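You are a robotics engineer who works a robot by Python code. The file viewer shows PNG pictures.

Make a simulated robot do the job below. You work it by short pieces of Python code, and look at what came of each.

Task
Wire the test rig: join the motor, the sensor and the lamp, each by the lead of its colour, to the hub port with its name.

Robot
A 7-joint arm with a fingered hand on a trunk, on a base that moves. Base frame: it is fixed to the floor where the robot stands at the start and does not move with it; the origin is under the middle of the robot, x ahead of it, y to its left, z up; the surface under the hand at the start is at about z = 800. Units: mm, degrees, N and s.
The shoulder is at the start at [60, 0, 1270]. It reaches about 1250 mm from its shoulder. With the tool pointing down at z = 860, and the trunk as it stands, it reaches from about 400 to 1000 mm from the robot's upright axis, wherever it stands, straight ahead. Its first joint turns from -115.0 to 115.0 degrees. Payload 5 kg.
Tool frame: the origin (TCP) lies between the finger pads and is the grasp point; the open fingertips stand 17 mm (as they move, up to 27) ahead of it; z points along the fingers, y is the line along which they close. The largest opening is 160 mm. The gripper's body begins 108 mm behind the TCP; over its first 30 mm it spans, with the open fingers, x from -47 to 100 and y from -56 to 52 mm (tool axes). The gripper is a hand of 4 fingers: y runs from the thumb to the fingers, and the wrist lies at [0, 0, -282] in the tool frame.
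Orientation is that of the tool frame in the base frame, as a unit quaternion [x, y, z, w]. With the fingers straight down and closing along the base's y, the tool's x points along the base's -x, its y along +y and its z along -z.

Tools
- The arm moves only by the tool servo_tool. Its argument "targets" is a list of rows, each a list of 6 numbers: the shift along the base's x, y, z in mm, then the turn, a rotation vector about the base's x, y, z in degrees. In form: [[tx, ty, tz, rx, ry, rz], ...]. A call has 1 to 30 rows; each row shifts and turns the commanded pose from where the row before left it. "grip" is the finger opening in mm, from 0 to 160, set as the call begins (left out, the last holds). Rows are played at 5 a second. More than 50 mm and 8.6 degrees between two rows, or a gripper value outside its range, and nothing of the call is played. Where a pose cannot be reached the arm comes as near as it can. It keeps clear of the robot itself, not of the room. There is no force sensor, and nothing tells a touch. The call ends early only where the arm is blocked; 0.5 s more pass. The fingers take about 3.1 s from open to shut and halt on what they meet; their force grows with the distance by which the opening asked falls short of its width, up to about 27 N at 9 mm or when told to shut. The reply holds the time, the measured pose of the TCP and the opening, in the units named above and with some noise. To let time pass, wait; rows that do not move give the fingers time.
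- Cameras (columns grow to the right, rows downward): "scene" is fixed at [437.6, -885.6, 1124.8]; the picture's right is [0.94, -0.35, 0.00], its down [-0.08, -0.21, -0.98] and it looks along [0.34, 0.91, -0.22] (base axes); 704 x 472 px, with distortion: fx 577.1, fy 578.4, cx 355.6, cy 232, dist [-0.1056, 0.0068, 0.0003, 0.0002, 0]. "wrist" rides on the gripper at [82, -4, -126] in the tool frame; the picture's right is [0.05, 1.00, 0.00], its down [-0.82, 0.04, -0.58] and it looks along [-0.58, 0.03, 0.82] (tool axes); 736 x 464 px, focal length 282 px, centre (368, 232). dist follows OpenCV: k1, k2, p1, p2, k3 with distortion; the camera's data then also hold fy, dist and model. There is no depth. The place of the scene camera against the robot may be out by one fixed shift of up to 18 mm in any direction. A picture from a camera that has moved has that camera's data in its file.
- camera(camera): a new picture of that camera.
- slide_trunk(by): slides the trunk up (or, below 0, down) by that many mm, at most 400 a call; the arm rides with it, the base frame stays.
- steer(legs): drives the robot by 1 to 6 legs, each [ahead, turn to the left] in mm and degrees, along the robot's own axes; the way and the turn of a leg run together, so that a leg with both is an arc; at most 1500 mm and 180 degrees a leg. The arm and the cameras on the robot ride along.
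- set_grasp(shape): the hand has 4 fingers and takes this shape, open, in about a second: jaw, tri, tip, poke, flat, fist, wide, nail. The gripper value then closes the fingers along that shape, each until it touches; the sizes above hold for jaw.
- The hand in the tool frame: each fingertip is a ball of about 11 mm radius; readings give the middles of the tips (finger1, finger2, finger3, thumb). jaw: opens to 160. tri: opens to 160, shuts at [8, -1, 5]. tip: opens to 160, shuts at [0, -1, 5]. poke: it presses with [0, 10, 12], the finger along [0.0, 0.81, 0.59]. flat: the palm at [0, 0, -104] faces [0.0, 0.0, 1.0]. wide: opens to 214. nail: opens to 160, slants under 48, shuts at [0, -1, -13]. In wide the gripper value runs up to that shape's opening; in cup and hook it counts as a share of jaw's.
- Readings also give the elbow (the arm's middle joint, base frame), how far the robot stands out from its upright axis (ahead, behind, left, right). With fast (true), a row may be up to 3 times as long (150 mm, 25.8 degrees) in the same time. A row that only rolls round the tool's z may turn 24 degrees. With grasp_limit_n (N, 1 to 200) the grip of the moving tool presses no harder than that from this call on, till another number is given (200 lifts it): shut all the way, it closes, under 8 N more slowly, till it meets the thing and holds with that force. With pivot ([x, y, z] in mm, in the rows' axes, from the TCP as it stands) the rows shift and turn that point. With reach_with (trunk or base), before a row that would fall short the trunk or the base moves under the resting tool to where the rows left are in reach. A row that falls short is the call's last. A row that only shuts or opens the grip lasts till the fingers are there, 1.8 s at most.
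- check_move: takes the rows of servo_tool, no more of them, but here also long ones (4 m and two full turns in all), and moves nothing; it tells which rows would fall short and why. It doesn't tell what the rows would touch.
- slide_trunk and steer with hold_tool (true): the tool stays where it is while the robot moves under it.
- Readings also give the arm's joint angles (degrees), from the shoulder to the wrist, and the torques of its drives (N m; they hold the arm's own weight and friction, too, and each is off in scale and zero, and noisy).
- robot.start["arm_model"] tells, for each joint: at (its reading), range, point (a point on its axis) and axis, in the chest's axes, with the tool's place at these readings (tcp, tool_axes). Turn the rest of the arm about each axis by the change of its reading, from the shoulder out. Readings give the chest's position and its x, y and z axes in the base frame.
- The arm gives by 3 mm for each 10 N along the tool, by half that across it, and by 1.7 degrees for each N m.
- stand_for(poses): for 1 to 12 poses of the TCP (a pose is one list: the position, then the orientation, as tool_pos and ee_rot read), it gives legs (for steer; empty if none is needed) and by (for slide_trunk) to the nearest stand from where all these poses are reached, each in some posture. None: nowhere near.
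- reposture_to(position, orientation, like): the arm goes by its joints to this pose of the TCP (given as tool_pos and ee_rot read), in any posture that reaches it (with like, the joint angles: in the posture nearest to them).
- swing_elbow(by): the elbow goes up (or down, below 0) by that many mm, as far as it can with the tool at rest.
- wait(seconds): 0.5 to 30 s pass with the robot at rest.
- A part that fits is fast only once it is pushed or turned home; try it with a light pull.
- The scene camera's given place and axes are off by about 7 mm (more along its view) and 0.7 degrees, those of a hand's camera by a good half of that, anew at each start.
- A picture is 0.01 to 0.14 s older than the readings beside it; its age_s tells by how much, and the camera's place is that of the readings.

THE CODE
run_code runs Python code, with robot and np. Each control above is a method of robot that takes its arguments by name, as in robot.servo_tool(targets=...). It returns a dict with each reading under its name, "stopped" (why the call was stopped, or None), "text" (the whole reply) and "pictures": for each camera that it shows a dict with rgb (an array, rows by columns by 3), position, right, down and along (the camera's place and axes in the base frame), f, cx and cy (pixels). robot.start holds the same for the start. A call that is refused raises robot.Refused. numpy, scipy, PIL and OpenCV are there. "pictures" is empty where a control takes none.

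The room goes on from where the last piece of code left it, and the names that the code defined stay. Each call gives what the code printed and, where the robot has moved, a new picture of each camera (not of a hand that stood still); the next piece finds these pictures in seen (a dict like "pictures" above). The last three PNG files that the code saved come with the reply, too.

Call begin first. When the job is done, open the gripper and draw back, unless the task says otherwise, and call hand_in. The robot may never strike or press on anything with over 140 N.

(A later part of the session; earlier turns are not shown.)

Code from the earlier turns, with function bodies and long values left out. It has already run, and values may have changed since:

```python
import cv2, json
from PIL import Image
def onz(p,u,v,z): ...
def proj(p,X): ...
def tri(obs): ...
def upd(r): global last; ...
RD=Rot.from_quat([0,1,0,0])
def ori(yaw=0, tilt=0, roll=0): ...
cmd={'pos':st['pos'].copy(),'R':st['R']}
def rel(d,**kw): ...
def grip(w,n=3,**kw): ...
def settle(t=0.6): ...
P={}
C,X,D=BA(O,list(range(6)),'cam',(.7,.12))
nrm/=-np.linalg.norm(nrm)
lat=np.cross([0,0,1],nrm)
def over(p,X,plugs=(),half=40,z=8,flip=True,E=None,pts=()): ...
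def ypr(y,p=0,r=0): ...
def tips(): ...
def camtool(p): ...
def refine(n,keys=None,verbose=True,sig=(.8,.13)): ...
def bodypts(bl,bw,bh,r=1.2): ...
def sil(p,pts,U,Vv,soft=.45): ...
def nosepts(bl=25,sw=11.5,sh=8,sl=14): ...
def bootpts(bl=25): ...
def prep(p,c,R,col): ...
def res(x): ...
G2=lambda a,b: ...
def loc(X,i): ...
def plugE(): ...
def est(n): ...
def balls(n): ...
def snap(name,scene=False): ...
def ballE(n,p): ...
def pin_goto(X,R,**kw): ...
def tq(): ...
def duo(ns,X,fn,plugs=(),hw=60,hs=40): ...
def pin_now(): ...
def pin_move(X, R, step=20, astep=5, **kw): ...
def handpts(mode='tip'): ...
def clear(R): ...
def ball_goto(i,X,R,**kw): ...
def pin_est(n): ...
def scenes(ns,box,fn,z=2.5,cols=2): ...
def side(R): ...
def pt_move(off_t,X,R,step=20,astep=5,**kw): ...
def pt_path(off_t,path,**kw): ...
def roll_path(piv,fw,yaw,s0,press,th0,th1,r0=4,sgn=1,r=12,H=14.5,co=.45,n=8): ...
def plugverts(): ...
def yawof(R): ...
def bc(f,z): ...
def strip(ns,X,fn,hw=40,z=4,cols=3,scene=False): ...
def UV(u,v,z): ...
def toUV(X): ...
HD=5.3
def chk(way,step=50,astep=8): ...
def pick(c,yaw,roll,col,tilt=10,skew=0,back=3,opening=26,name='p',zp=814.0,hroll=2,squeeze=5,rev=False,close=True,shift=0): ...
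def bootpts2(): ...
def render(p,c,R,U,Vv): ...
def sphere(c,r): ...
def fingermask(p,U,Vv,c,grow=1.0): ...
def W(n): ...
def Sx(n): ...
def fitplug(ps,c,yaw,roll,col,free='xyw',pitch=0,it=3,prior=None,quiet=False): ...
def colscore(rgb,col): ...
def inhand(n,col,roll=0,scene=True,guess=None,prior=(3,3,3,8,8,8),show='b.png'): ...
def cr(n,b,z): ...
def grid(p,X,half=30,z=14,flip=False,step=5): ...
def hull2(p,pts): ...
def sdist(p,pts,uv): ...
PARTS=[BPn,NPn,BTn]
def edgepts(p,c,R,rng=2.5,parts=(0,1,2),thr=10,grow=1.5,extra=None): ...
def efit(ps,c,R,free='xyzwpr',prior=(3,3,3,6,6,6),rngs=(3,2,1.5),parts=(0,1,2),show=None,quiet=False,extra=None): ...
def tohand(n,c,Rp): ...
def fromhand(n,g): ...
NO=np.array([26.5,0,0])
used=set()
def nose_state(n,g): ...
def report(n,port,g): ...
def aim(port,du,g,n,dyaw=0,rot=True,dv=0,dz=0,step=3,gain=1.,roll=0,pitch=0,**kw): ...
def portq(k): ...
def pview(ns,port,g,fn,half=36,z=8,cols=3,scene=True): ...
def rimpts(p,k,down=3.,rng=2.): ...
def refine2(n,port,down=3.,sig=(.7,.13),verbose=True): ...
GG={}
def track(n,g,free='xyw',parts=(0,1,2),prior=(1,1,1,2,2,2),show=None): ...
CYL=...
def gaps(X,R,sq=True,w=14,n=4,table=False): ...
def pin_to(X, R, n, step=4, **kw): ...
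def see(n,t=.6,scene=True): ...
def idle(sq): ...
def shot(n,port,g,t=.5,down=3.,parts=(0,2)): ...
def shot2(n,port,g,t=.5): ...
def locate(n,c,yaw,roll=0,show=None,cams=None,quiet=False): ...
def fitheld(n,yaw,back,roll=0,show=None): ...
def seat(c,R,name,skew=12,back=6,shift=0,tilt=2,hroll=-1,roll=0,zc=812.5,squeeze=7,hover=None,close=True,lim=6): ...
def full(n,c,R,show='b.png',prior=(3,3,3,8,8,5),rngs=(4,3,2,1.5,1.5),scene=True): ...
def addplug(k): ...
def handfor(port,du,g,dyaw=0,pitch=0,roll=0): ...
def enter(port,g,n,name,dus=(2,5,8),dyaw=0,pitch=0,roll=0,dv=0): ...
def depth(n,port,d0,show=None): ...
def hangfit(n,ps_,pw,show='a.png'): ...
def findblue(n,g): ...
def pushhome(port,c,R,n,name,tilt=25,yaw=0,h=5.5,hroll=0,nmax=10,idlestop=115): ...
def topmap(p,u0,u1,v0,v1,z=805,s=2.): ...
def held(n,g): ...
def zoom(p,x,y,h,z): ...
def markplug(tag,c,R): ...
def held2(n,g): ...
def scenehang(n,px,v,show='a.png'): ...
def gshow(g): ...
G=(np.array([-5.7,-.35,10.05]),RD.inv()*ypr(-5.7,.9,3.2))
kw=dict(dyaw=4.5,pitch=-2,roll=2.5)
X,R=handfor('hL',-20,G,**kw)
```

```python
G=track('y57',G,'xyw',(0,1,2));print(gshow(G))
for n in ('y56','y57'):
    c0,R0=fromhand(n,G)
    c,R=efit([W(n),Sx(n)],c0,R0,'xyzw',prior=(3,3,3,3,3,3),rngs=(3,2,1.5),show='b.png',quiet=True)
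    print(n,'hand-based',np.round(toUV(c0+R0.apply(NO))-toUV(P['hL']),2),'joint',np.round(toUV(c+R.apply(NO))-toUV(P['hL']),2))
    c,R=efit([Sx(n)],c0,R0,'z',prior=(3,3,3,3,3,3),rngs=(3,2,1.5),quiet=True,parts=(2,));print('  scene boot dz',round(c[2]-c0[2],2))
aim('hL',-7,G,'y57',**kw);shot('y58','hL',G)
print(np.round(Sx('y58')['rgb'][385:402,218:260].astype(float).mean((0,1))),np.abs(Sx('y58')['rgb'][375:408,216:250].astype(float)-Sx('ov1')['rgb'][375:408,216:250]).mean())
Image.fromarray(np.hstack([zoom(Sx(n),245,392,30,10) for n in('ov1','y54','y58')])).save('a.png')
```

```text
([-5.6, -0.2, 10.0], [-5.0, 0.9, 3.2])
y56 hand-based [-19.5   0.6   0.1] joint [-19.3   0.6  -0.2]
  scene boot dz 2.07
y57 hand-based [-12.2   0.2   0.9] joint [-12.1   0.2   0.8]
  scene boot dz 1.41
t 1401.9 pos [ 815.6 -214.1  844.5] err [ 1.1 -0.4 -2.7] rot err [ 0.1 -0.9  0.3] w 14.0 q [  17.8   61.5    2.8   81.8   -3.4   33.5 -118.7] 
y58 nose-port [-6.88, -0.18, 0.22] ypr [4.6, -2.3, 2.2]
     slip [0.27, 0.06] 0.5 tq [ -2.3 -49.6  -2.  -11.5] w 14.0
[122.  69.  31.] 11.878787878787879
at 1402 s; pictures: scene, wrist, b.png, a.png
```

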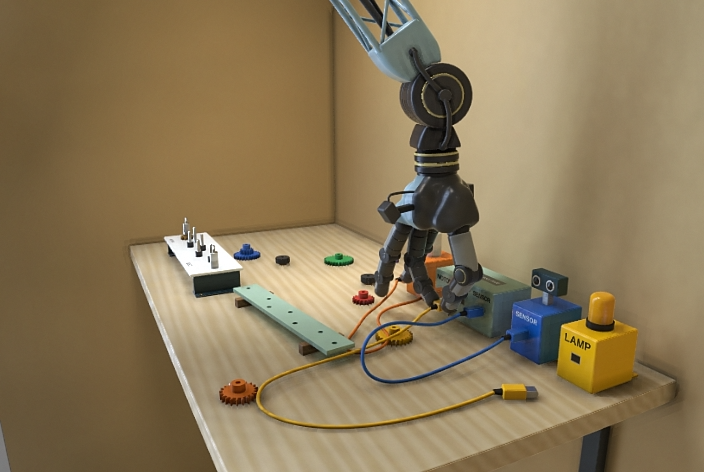

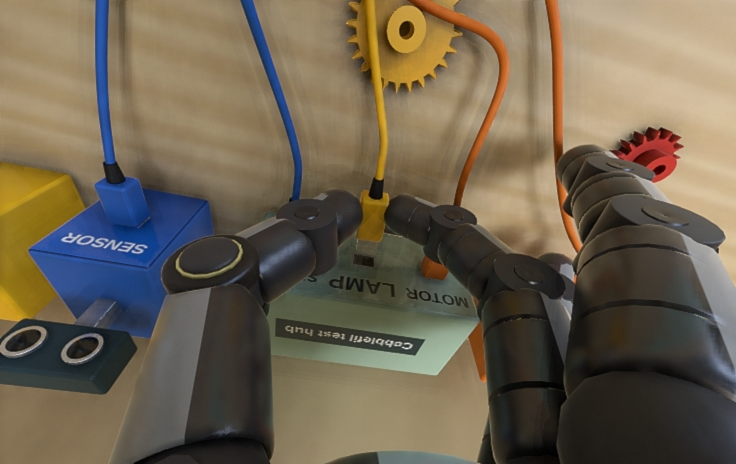

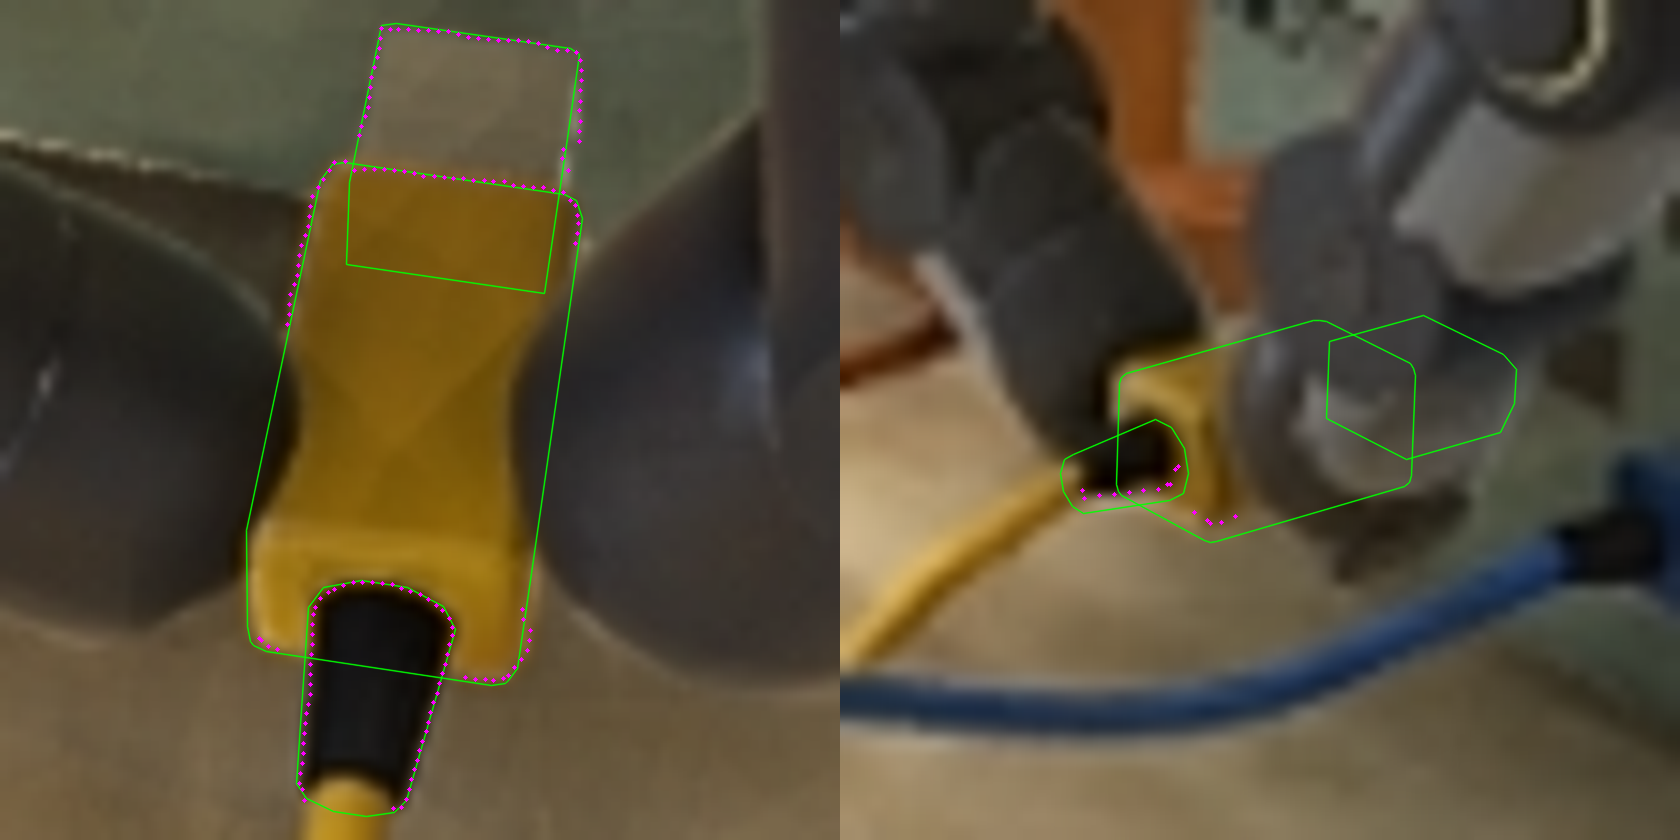

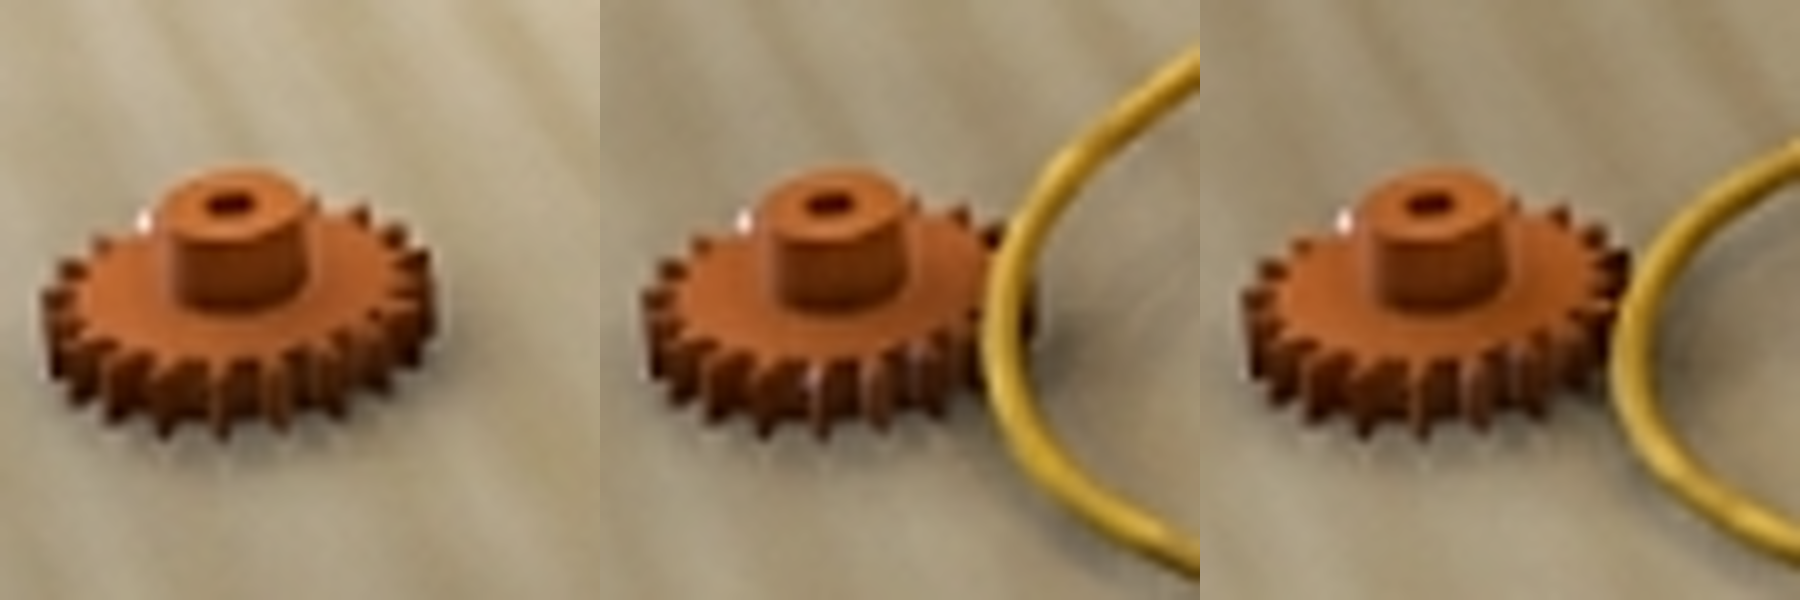

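```python
def bare(p,c,R,half=22,z=18,at=None):
    u,v=np.round(proj(p,c if at is None else at)).astype(int)
    a=np.array(Image.fromarray(p['rgb']).crop((u-half,v-half,u+half,v+half)).resize((2*half*z,2*half*z),Image.BICUBIC))
    for k in (0,2):
        q=(hull2(p,c+R.apply(PARTS[k]))[0]-[u-half,v-half]+.5)*z;cv2.polylines(a,[np.int32(q)],True,(0,255,0),1,cv2.LINE_AA)
    return a
COL='b';ch=P['hS']+nrm*(14-26.5)
c,R=efit([Sx('y58')],ch,ypr(HD),'z',prior=(3,3,3,3,3,3),rngs=(3,2,1.5),quiet=True,parts=(2,));print('seated boot dz',c[2]-ch[2])
ims=[bare(Sx('y58'),ch,ypr(HD),16,18,ch-nrm*12)]
for n in ('c4c1','c4j2'):
    c0,R0=fromhand(n,GG[n]);c,R=efit([Sx(n)],c0,R0,'z',prior=(3,3,3,3,3,3),rngs=(3,2,1.5),quiet=True,parts=(2,));print(n,c[2]-c0[2])
ims.append(bare(Sx(n),c0,R0,16,18,c0-nrm*12))
COL='y';c0,R0=fromhand('y58',GG['y58']);c,R=efit([Sx('y58')],c0,R0,'z',prior=(3,3,3,3,3,3),rngs=(3,2,1.5),quiet=True,parts=(2,));print('y58',c[2]-c0[2])
ims.append(bare(Sx('y58'),c0,R0,16,18,c0-nrm*12))
settle(.5);Image.fromarray(np.hstack(ims)).save('z3.png')
```

```text
seated boot dz 0.882185223851593
c4c1 0.44115281337451506
c4j2 0.149646788139421
y58 1.952099584894654
at 1403 s; pictures: scene, wrist, z3.png
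```

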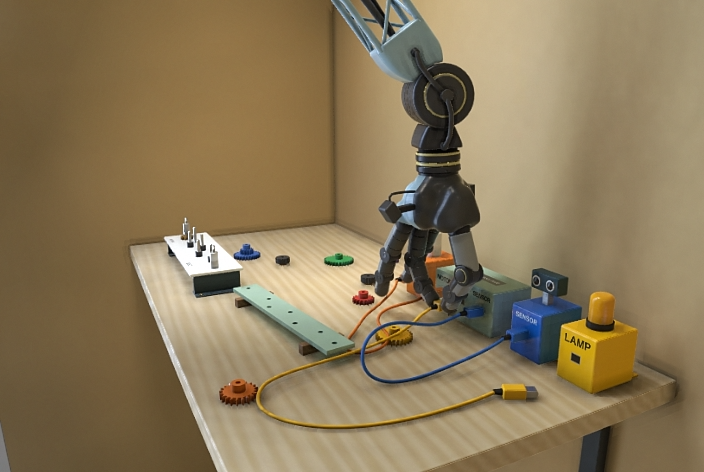

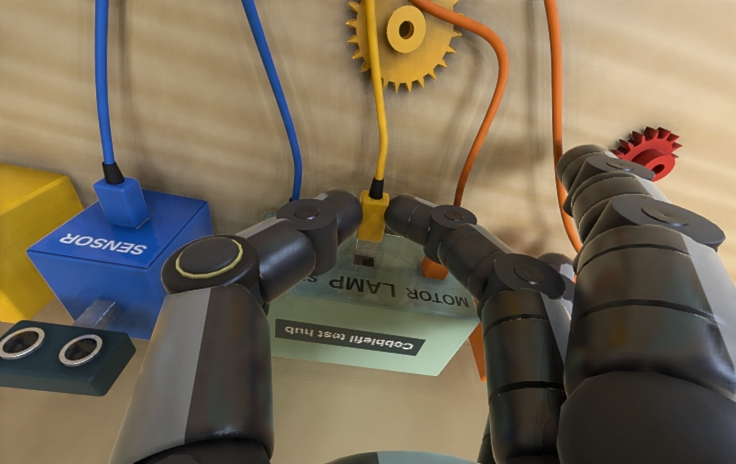

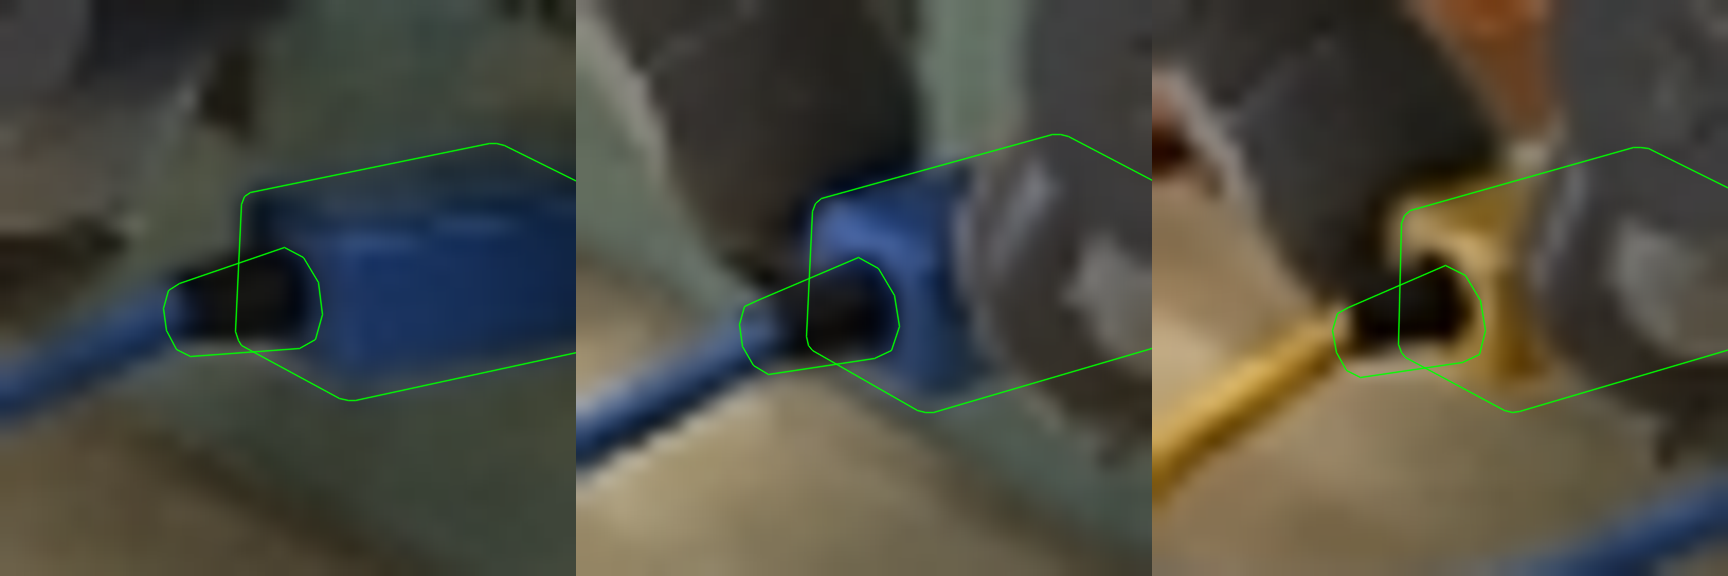

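```python
G=GG['y58'];G=(G[0]+np.array([.45,0,-.65]),G[1]);print(gshow(G))
kw=dict(dyaw=4.5,pitch=-2,roll=2.2)
X,R=handfor('hL',7.5,G,**kw);print(gaps(X,R,True,14,n=5))
shot('y59','hL',G)
aim('hL',-3.5,G,'y59',gain=.8,**kw);shot('y60','hL',G,down=2)
aim('hL',-1.8,G,'y60',rot=False,gain=.7,**kw);shot('y61','hL',G,down=2)
pview(['y60','y61'],'hL',G,'a.png',z=10,scene=False)
```

```text
([-5.4, -0.2, 9.4], [-4.5, 0.9, 3.3])
[(-0.4, 'iFd', 'Mbox'), (1.0, 'iF', 'Mbox'), (1.6, 'fD', 'plughM'), (2.2, 'iFm', 'plugM'), (2.4, 'iFm', 'Mbox')]
y59 nose-port [-7.27, 0.12, 0.51] ypr [5.0, -1.9, 2.6]
     slip [0.1, -0.0] 0.1 tq [ -3.1 -48.3  -1.4 -11.8] w 14.0
t 1404.0 pos [ 818.6 -213.   845.2] err [ 0.5  0.1 -1.5] rot err [-0.  -0.6  0.2] w 14.0 q [  17.1   61.8    2.2   81.2   -3.4   33.9 -117.8] 
y60 nose-port [-3.77, 0.39, 0.25] ypr [4.5, -2.0, 1.8]
     slip [0.19, -0.21] -0.5 tq [ -1.4 -47.8  -2.6 -11.3] w 14.0
t 1405.0 pos [ 820.  -213.3  844.1] err [-0.1 -0.1 -2.5] rot err [-0.  -0.6  0.2] w 14.0 q [  17.1   62.     2.2   80.8   -3.5   34.2 -117.7] 
y61 nose-port [-2.35, -0.54, 0.58] ypr [4.6, -2.1, 1.9]
     slip [0.15, -0.28] -0.7 tq [ -2.5 -48.3  -2.4 -11.9] w 14.0
at 1406 s; pictures: scene, wrist, a.png
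```

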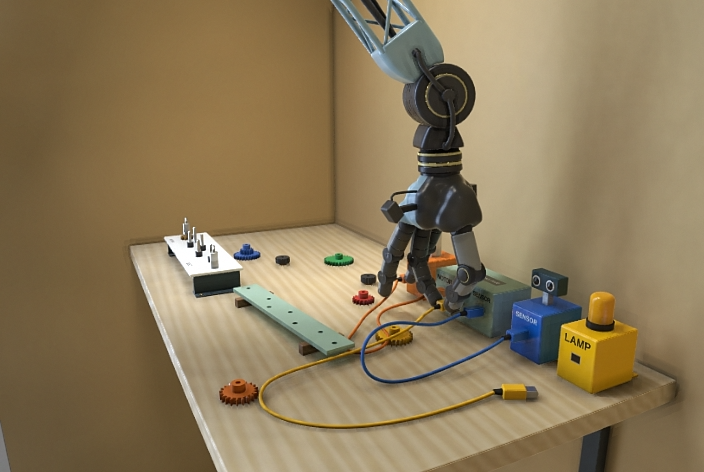

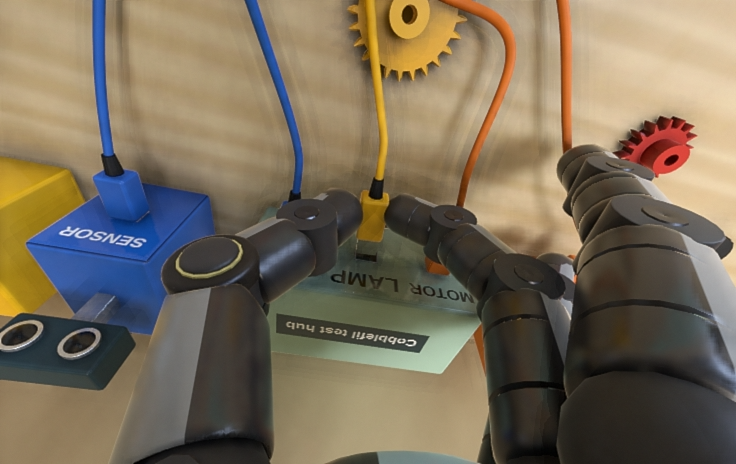

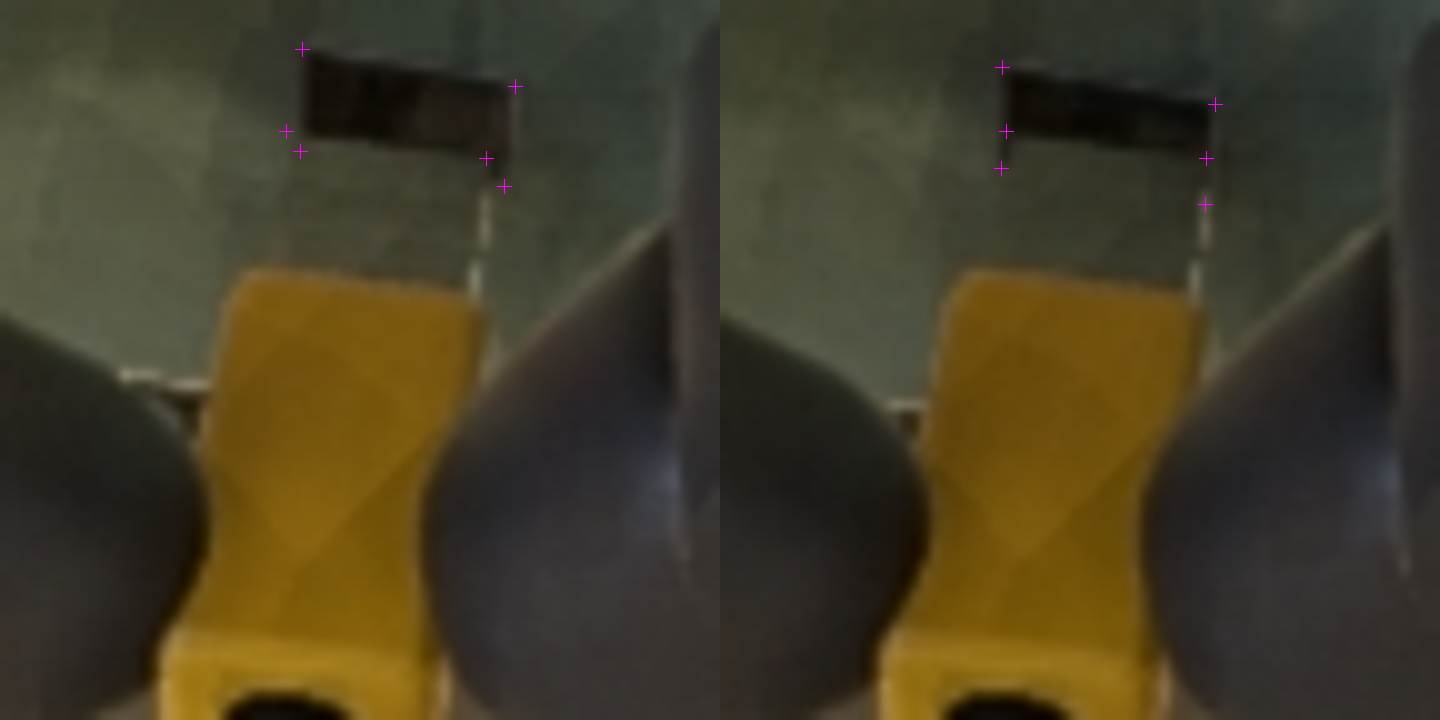

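```python
ns=[]
rel(nrm*1.6+lat*.6+np.array([0,0,-.4]),step=1.2,quiet=True);e,s,a=shot('y62','hL',G,down=0);ns.append('y62');print(toUV(np.array(last['tool_pos'])))
for i in range(2):
    rel(nrm*2.2+lat*np.clip((.2-e[1])*.6,-.5,.5)+np.array([0,0,np.clip(-e[2]*.4,-.4,.4)]),step=1.2,quiet=True);n='y63%d'%i;e,s,a=shot(n,'hL',G,down=0);ns.append(n);print(toUV(np.array(last['tool_pos'])))
    if s>1.2 or tq()[3]<-16.5: print('stop');break
pview(ns,'hL',G,'b.png',z=8,scene=True)
```

```text
y62 nose-port [-1.04, 0.69, 0.64] ypr [4.5, -2.0, 1.8]
     slip [0.14, -0.29] -0.7 tq [ -2.5 -48.4  -2.3 -10.4] w 14.0
[ 798.4 -287.8  844.1]
y630 nose-port [1.67, -0.99, -0.17] ypr [4.6, -2.0, 1.8]
     slip [0.11, -0.3] -0.7 tq [ -1.  -49.9  -1.9 -12.8] w 14.0
[ 801.1 -288.8  843.3]
y631 nose-port [3.02, 0.37, -0.16] ypr [4.6, -2.0, 1.9]
     slip [0.06, -0.2] -0.4 tq [ -1.5 -49.5  -1.9 -12.3] w 14.0
[ 802.8 -287.2  844.2]
at 1409 s; pictures: scene, wrist, b.png
```

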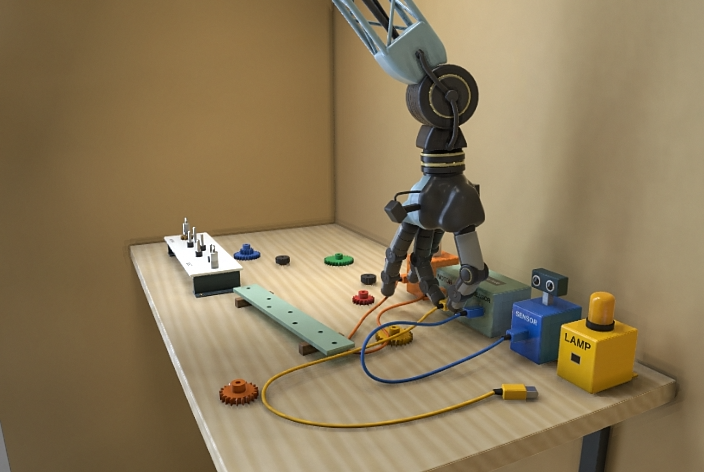

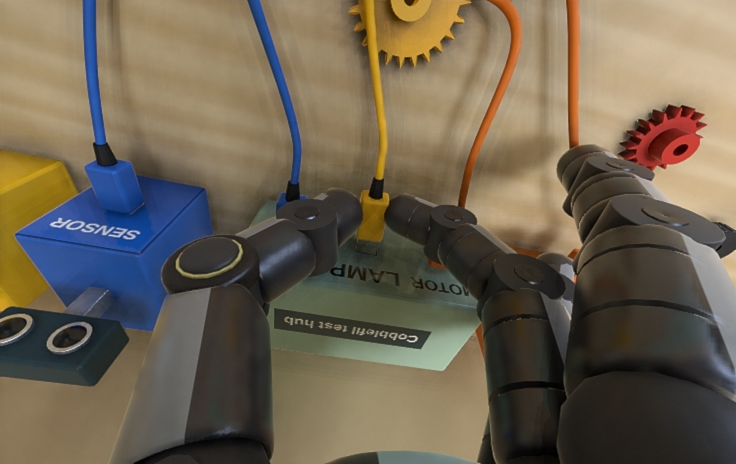

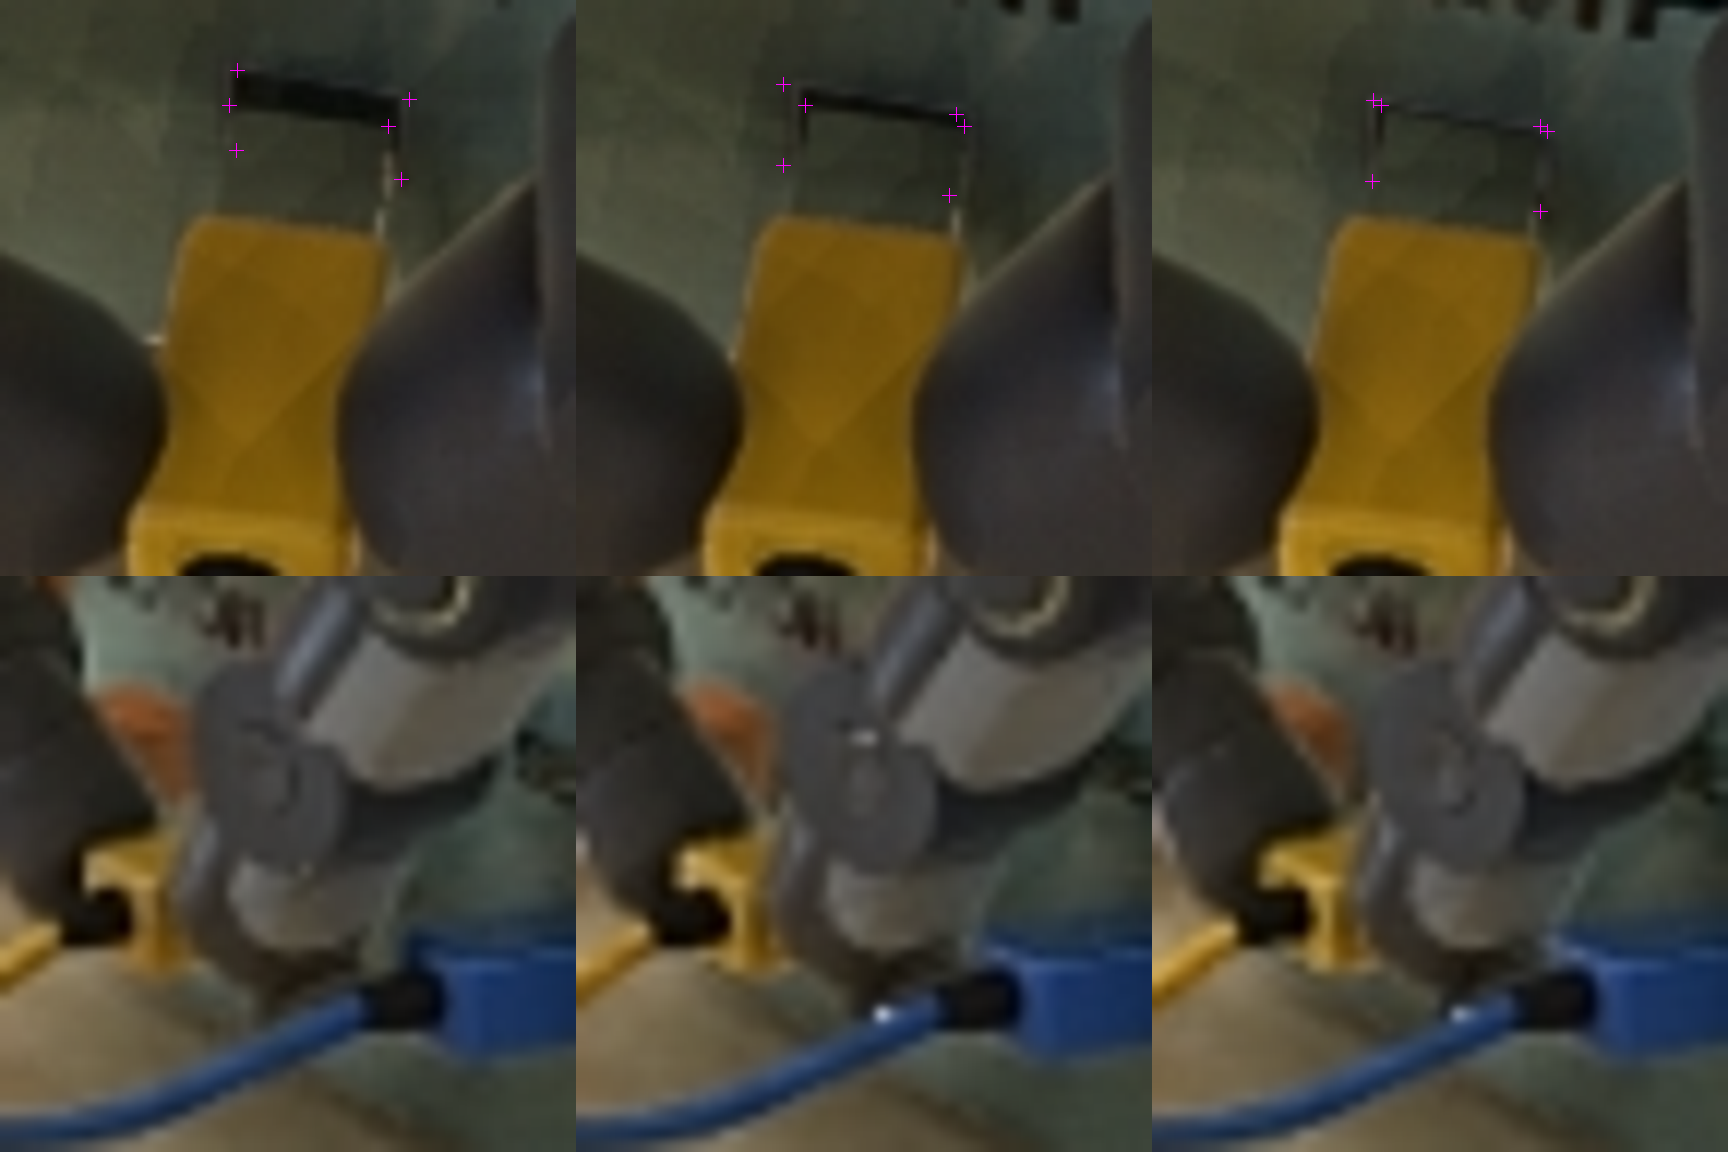

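```python
ns=['y631']
for i in range(2):
    rel(nrm*2.4+lat*.15,step=1.2,quiet=True);n='y64%d'%i;e,s,a=shot(n,'hL',G,down=0);ns.append(n);print(toUV(np.array(last['tool_pos'])),last['fingertips'])
    if s>1.5 or tq()[3]<-17.5: print('stop');break
pview(ns,'hL',G,'a.png',z=8,scene=True)
```

```text
y640 nose-port [5.39, 1.08, -0.2] ypr [4.6, -1.8, 1.9]
     slip [-0.38, -0.35] -0.8 tq [ -3.4 -49.   -2.8 -13.5] w 13.9
[ 804.2 -287.5  845.5] [[29.6, 94.5, 4.4], [0.5, 15.6, 5.4], [-30.1, 106.3, 0.3], [0.0, -18.6, 2.8]]
y641 nose-port [7.82, 0.22, -0.78] ypr [4.5, -2.0, 1.9]
     slip [-0.17, -0.13] 0.1 tq [ -3.8 -48.8  -1.9 -13.2] w 13.9
[ 807.2 -287.2  843.1] [[29.6, 94.5, 4.4], [0.5, 15.6, 5.4], [-30.1, 106.3, 0.3], [0.0, -18.6, 2.8]]
at 1412 s; pictures: scene, wrist, a.png
```

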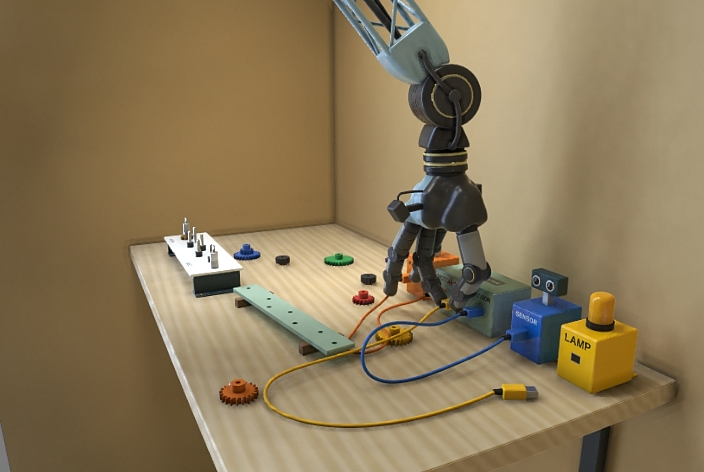

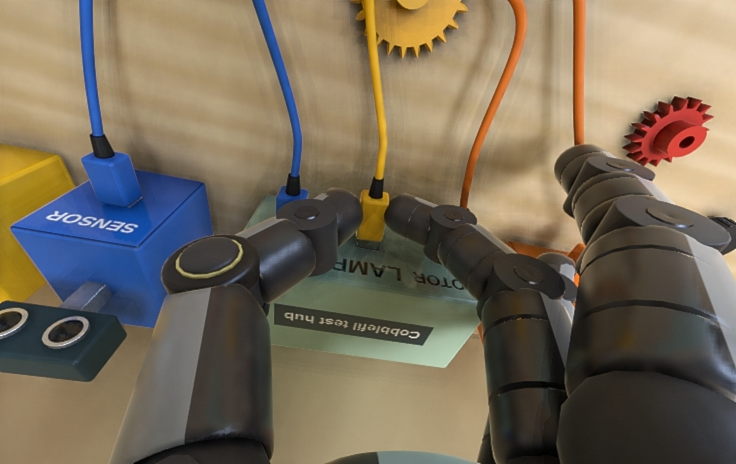

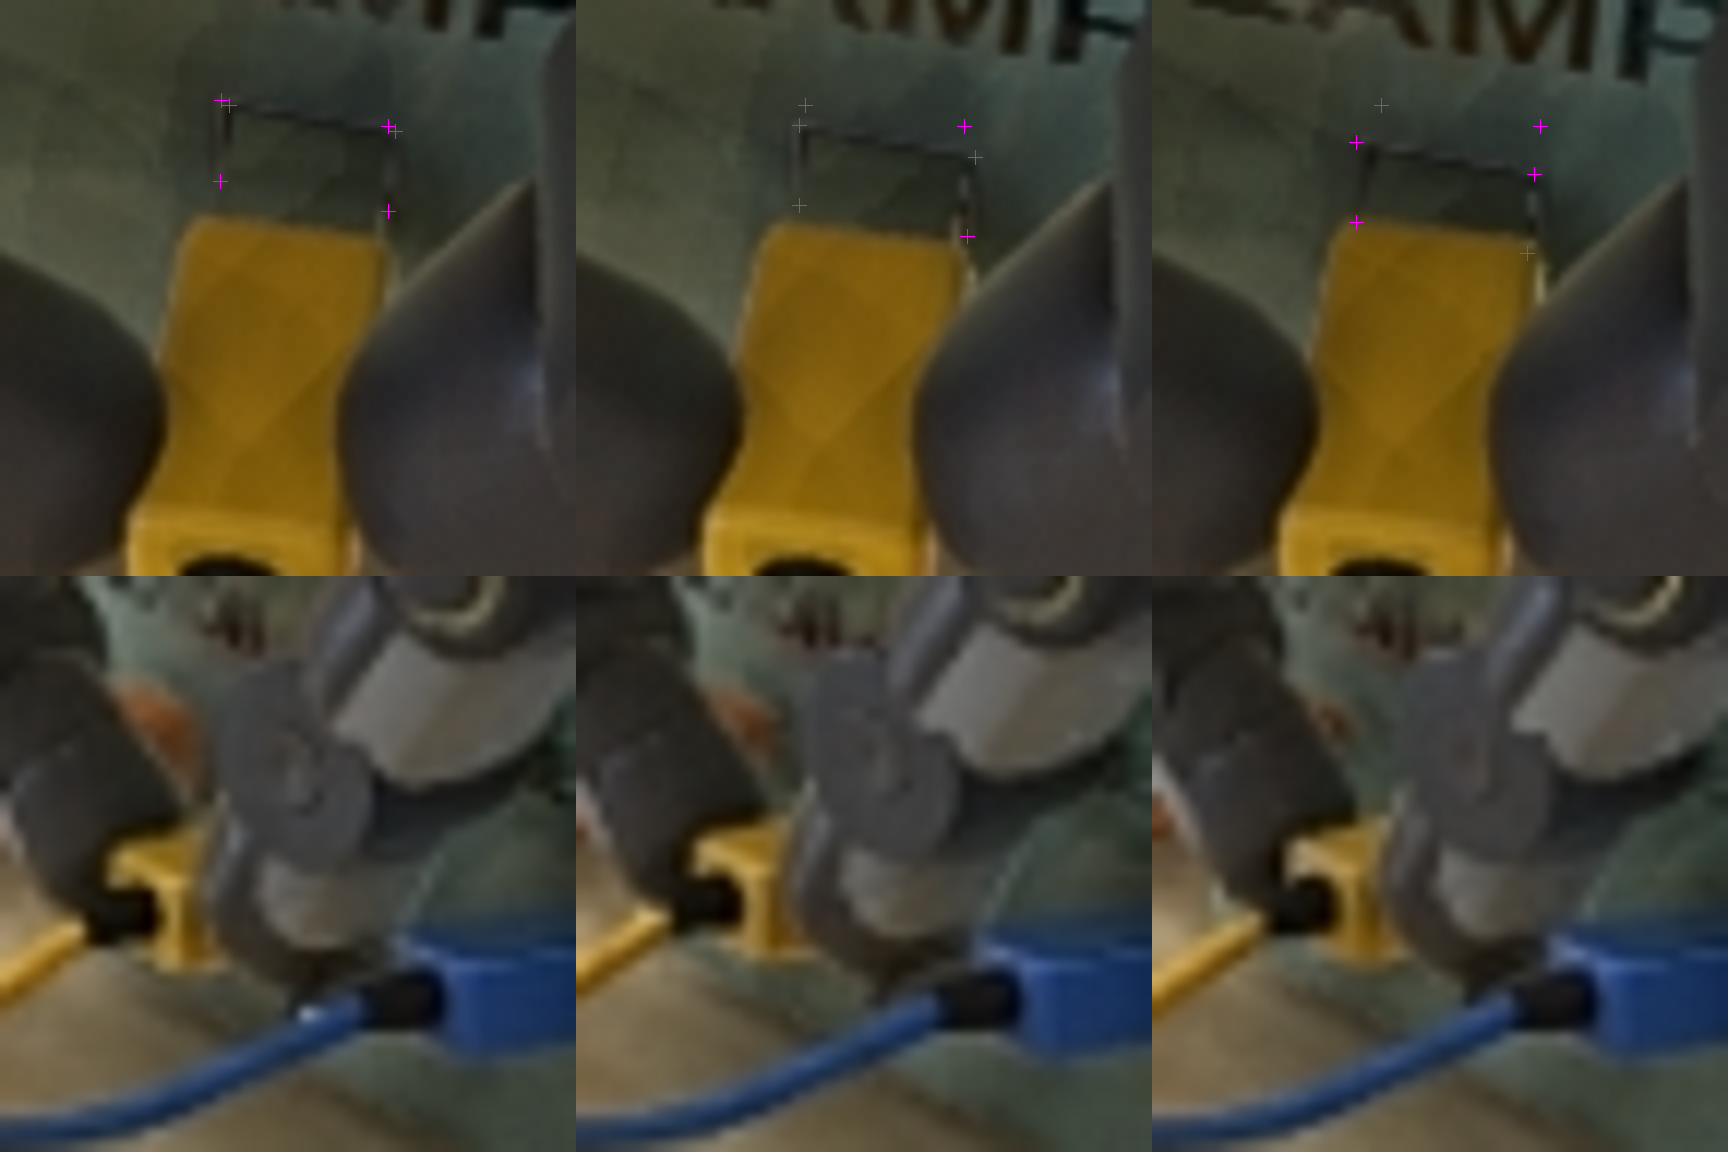

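```python
rel(nrm*1.4+lat*.1,step=1.2,quiet=True);e,s,a=shot('y65','hL',G,down=0)
rel(-nrm*.7,quiet=True)
print('gaps open',gaps(pin_est('y65'),cmd['R'],False,21,n=4))
grip(21,5,grasp_limit_n=200);print(last['fingertips'])
pin_move(pin_now()+[0,0,20]-nrm*7,None,step=4)
used.add('hL');grip(36,3)
pin_move(pin_now()+[0,0,18]-nrm*22+lat*2,ori(HD+4,5,0),step=6);see('y66');print(D['y66'])
c,R=efit([W('y66')],P['hL']+nrm*(8-26.5)-lat*1.3,ypr(HD+4),'xyw',parts=(0,2),rngs=(5,4,3,2,1.5),show='b.png',quiet=True)
print(toUV(c+R.apply(NO))-toUV(P['hL']),yawof(R)-HD)
```

```text
y65 nose-port [9.07, 1.43, -1.76] ypr [4.6, -2.0, 1.8]
     slip [-0.1, -0.12] 0.3 tq [ -4.2 -51.3  -1.8 -13.8] w 13.9
gaps open [(-1.1, 'fD', 'plughM'), (0.5, 'fD', 'boothM'), (1.1, 'th', 'plughS'), (1.8, 'thD', 'hub')]
t 1415.2 pos [ 832.  -211.1  842.2] err [ 0.5 -0.2 -3.8] rot err [-0.  -0.6  0.3] w 19.2 q [  16.7   62.9    2.3   78.7   -3.6   35.3 -117.4] 
[[29.6, 94.5, 4.4], [0.1, 17.8, 5.6], [-30.1, 106.3, 0.3], [-0.1, -20.7, 3.3]]
t 1416.9 pos [ 826.3 -210.2  864.3] err [ 1.8  1.4 -1.7] rot err [-0.  -0.6  0.2] w 20.7 q [  17.1   60.5    2.5   80.7   -3.7   35.6 -117.4] 
t 1418.1 pos [ 826.2 -210.2  863.9] err [ 1.7  1.4 -2.1] rot err [-0.  -0.5  0.2] w 35.5 q [  17.1   60.6    2.5   80.7   -3.7   35.7 -117.4] 
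t 1419.7 pos [ 802.8 -212.9  882.2] err [ 0.5 -1.1 -1.8] rot err [-0.  -0.5  0.3] w 35.5 q [  19.3   56.7    3.7   87.1   -1.5   31.2 -115.7] 
y66 pinch [781.3, -287.3, 877.9] w 35.5 tq [ -2.1 -45.7  -0.9 -11.6]
[-0.2 -0.4  0.3 -0.1 -0.  -0. ]
[ 6.8 -0.8  0. ] 3.0561091922003465
at 1420 s; pictures: scene, wrist, b.png
```

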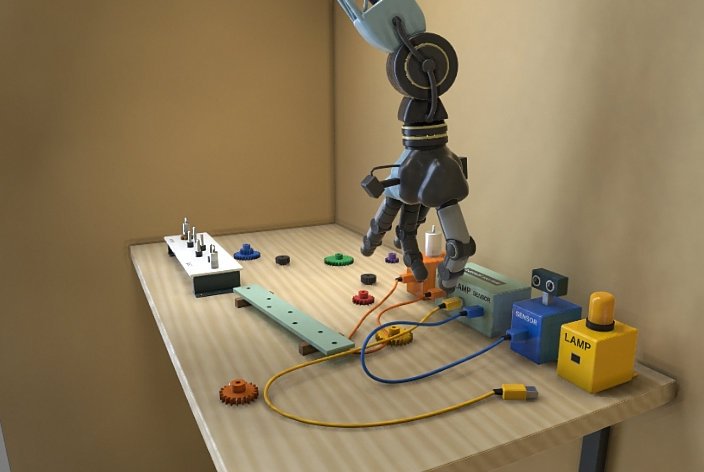

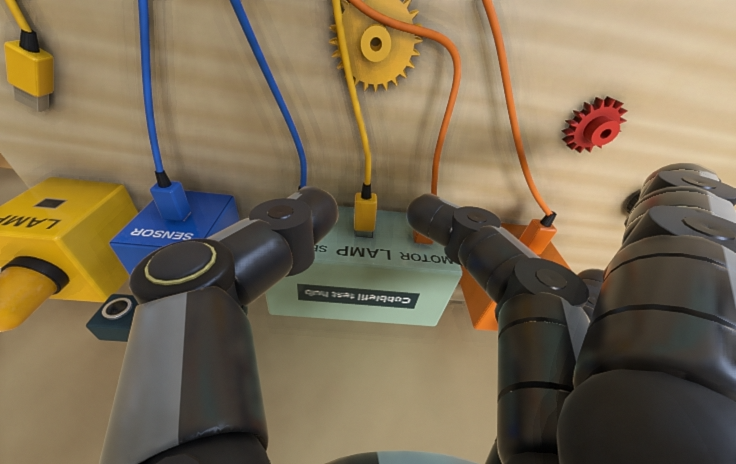

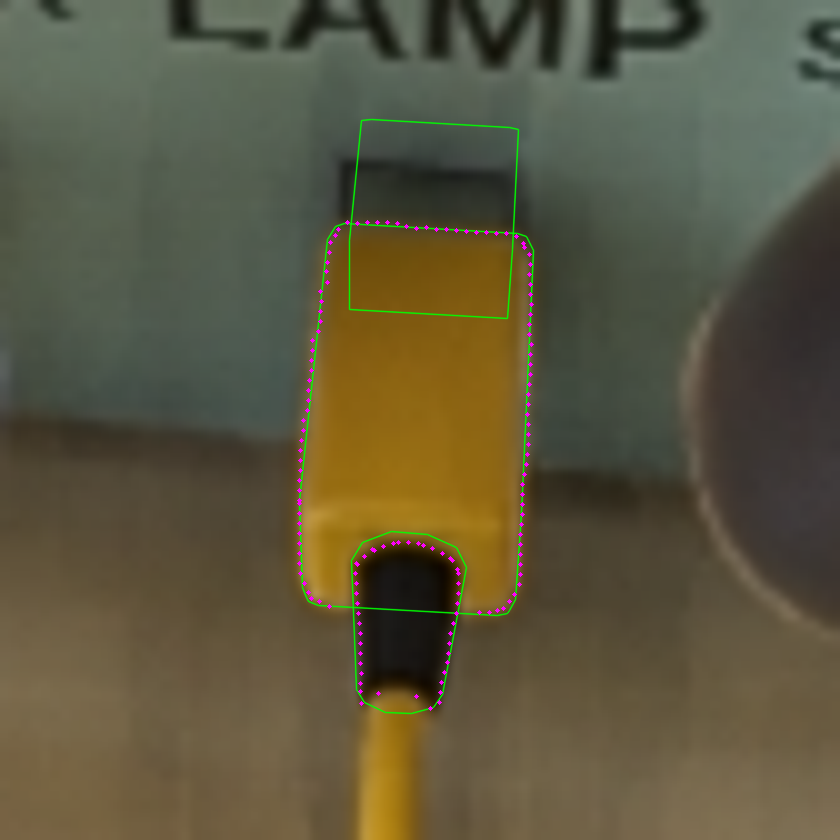

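```python
def cordtri(ns,pxs):
    X,r=tri([(W(n),*px) for n,px in zip(ns,pxs)]);return toUV(X),r
# orange M cord: intersect wrist sight lines with the scene trace
p=W('y66');s=Sx('ov1')
tr=np.array([(399,279),(394,287),(386,297),(374,307),(364,317),(356,329),(350,338)],float)
trd=np.vstack([np.linspace(a,b,20) for a,b in zip(tr[:-1],tr[1:])])
for px in ((541,207),(524,180),(514,140),(506,90),(498,45)):
    zs=np.arange(803,845,.5);Xs=np.array([onz(p,*px,z) for z in zs]);dd=np.linalg.norm(proj(s,Xs)[:,None]-trd[None],axis=2).min(1);q=toUV(Xs[dd.argmin()]);print(np.round(q),dd.min())
    CYL['oc%d'%px[1]]=(q[0],q[1],3,q[2]+2)
v1=toUV(P['hL'])[1]-1.6
for tl in (25,20):
 for hr in (0,4,7):
  for yw in (3,7):
    Rg=ori(HD+yw,tl,hr);print(tl,hr,yw,gaps(UV(802,v1,842.5),Rg,True,5,n=3))
```

```text
[ 794. -166.  836.] 0.13265101229847187
[ 775. -189.  836.] 0.02838218637137394
[ 753. -203.  829.] 0.32948130144923504
[ 727. -218.  824.] 0.277264179582782
[ 708. -229.  820.] 0.15966360976240543
25 0 3 [(-6.3, 'iR', 'oc180'), (0.4, 'iF', 'Mbox'), (0.9, 'iRm', 'oc180')]
25 0 7 [(-0.3, 'iR', 'oc140'), (0.7, 'iR', 'oc180'), (5.3, 'iRm', 'oc180')]
25 4 3 [(-6.6, 'iR', 'oc180'), (1.0, 'iF', 'Mbox'), (2.4, 'iFm', 'Mbox')]
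25 4 7 [(0.5, 'iR', 'oc180'), (2.5, 'iR', 'oc140'), (6.6, 'iF', 'Mbox')]
25 7 3 [(-3.8, 'iR', 'oc180'), (1.8, 'iF', 'Mbox'), (4.5, 'iFm', 'Mbox')]
25 7 7 [(1.7, 'iR', 'oc180'), (5.2, 'thD', 'boothS'), (5.6, 'thD', 'plughS')]
20 0 3 [(-5.6, 'iR', 'oc180'), (-0.6, 'iF', 'Mbox'), (0.7, 'iFm', 'Mbox')]
20 0 7 [(-0.4, 'iR', 'oc140'), (1.4, 'iR', 'oc180'), (5.3, 'iF', 'Mbox')]
20 4 3 [(-5.0, 'iR', 'oc180'), (-0.0, 'iF', 'Mbox'), (0.6, 'iFm', 'Mbox')]
20 4 7 [(1.6, 'iR', 'oc180'), (3.7, 'iR', 'oc140'), (5.4, 'iF', 'Mbox')]
20 7 3 [(-1.2, 'iR', 'oc180'), (0.6, 'iF', 'Mbox'), (2.0, 'iFm', 'Mbox')]
20 7 7 [(3.7, 'iR', 'oc180'), (5.3, 'thD', 'plughS'), (5.7, 'iF', 'Mbox')]
at 1420 s; pictures: none, as the robot has not moved
```

```python
grip(5,8);see('y67')
ns=pushhome('hL',c+nrm*.4,R,'y67','y7',tilt=20,yaw=7,hroll=7,idlestop=0)
A=[over(W(n),P['hL']-nrm*15,(),40,6,True) for n in ns[-4:]]
Image.fromarray(np.hstack(A)).save('a.png')
```

```text
t 1422.9 pos [ 803.  -212.7  882.5] err [ 0.7 -0.9 -1.5] rot err [-0.1 -0.5 -0. ] w 4.4 q [  19.2   56.7    3.6   87.1   -1.4   31.3 -115.5] 
y67 pinch [781.3, -287.3, 877.9] w 4.4 tq [ -2.5 -47.1  -1.7 -11.1]
gaps at end [(5.6, 'thD', 'plughS'), (5.9, 'thD', 'boothS'), (9.9, 'th', 'plughS')] swept [(4.1, 'iR', 'oc180'), (5.6, 'thD', 'plughS')]
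t 1424.8 pos [ 807.5 -215.5  862.3] err [-0.5 -0.4 -1.5] rot err [-0.4 -0.6  0.1] w 4.4 q [  36.4   59.6   20.5   92.9    1.2   17.1 -130. ] 
y70 pinch [787.5, -289.9, 857.5] w 4.4 tq [ -2.9 -44.4   3.5 -10. ]
t 1426.6 pos [ 808.9 -214.7  845.4] err [ 0.4  0.8 -2.7] rot err [-0.2 -0.6  0.2] w 4.4 q [  36.4   61.2   20.5   92.1    0.8   16.4 -130.1] 
y71 pinch [787.9, -288.5, 842.1] w 4.4 tq [ -3.4 -46.5   2.8  -9.8]
y7p0 pinch [791.6, -290.9, 843.2] w 4.4 tq [ -1.4 -46.3   3.5  -9.3]
y7p1 pinch [793.1, -290.1, 841.3] w 5.4 tq [ -3.4 -45.9   4.7 -11.2]
y7p2 pinch [794.2, -288.2, 842.2] w 5.8 tq [ -2.9 -47.9   4.8 -12.2]
y7p3 pinch [795.3, -287.1, 842.0] w 6.7 tq [ -3.5 -47.4   4.5 -14.6]
y7p4 pinch [798.1, -289.7, 842.8] w 5.1 tq [ -5.  -48.6   6.1 -14.7]
y7p5 pinch [798.2, -288.1, 843.6] w 6.5 tq [ -5.8 -49.9   7.7 -15.8]
y7p6 pinch [798.5, -287.9, 843.4] w 6.5 tq [ -9.6 -49.6   8.9 -19. ]
y7p7 pinch [798.1, -286.2, 843.6] w 6.2 tq [-11.  -49.7   9.8 -21.4]
y7p8 pinch [799.2, -287.3, 843.3] w 7.8 tq [-11.6 -51.4  13.8 -23.8]
[[30.2, 94.7, 4.6], [-0.4, 13.7, 4.7], [-30.5, 95.0, 4.1], [-0.5, -13.4, 2.6]]
at 1440 s; pictures: scene, wrist, a.png
```

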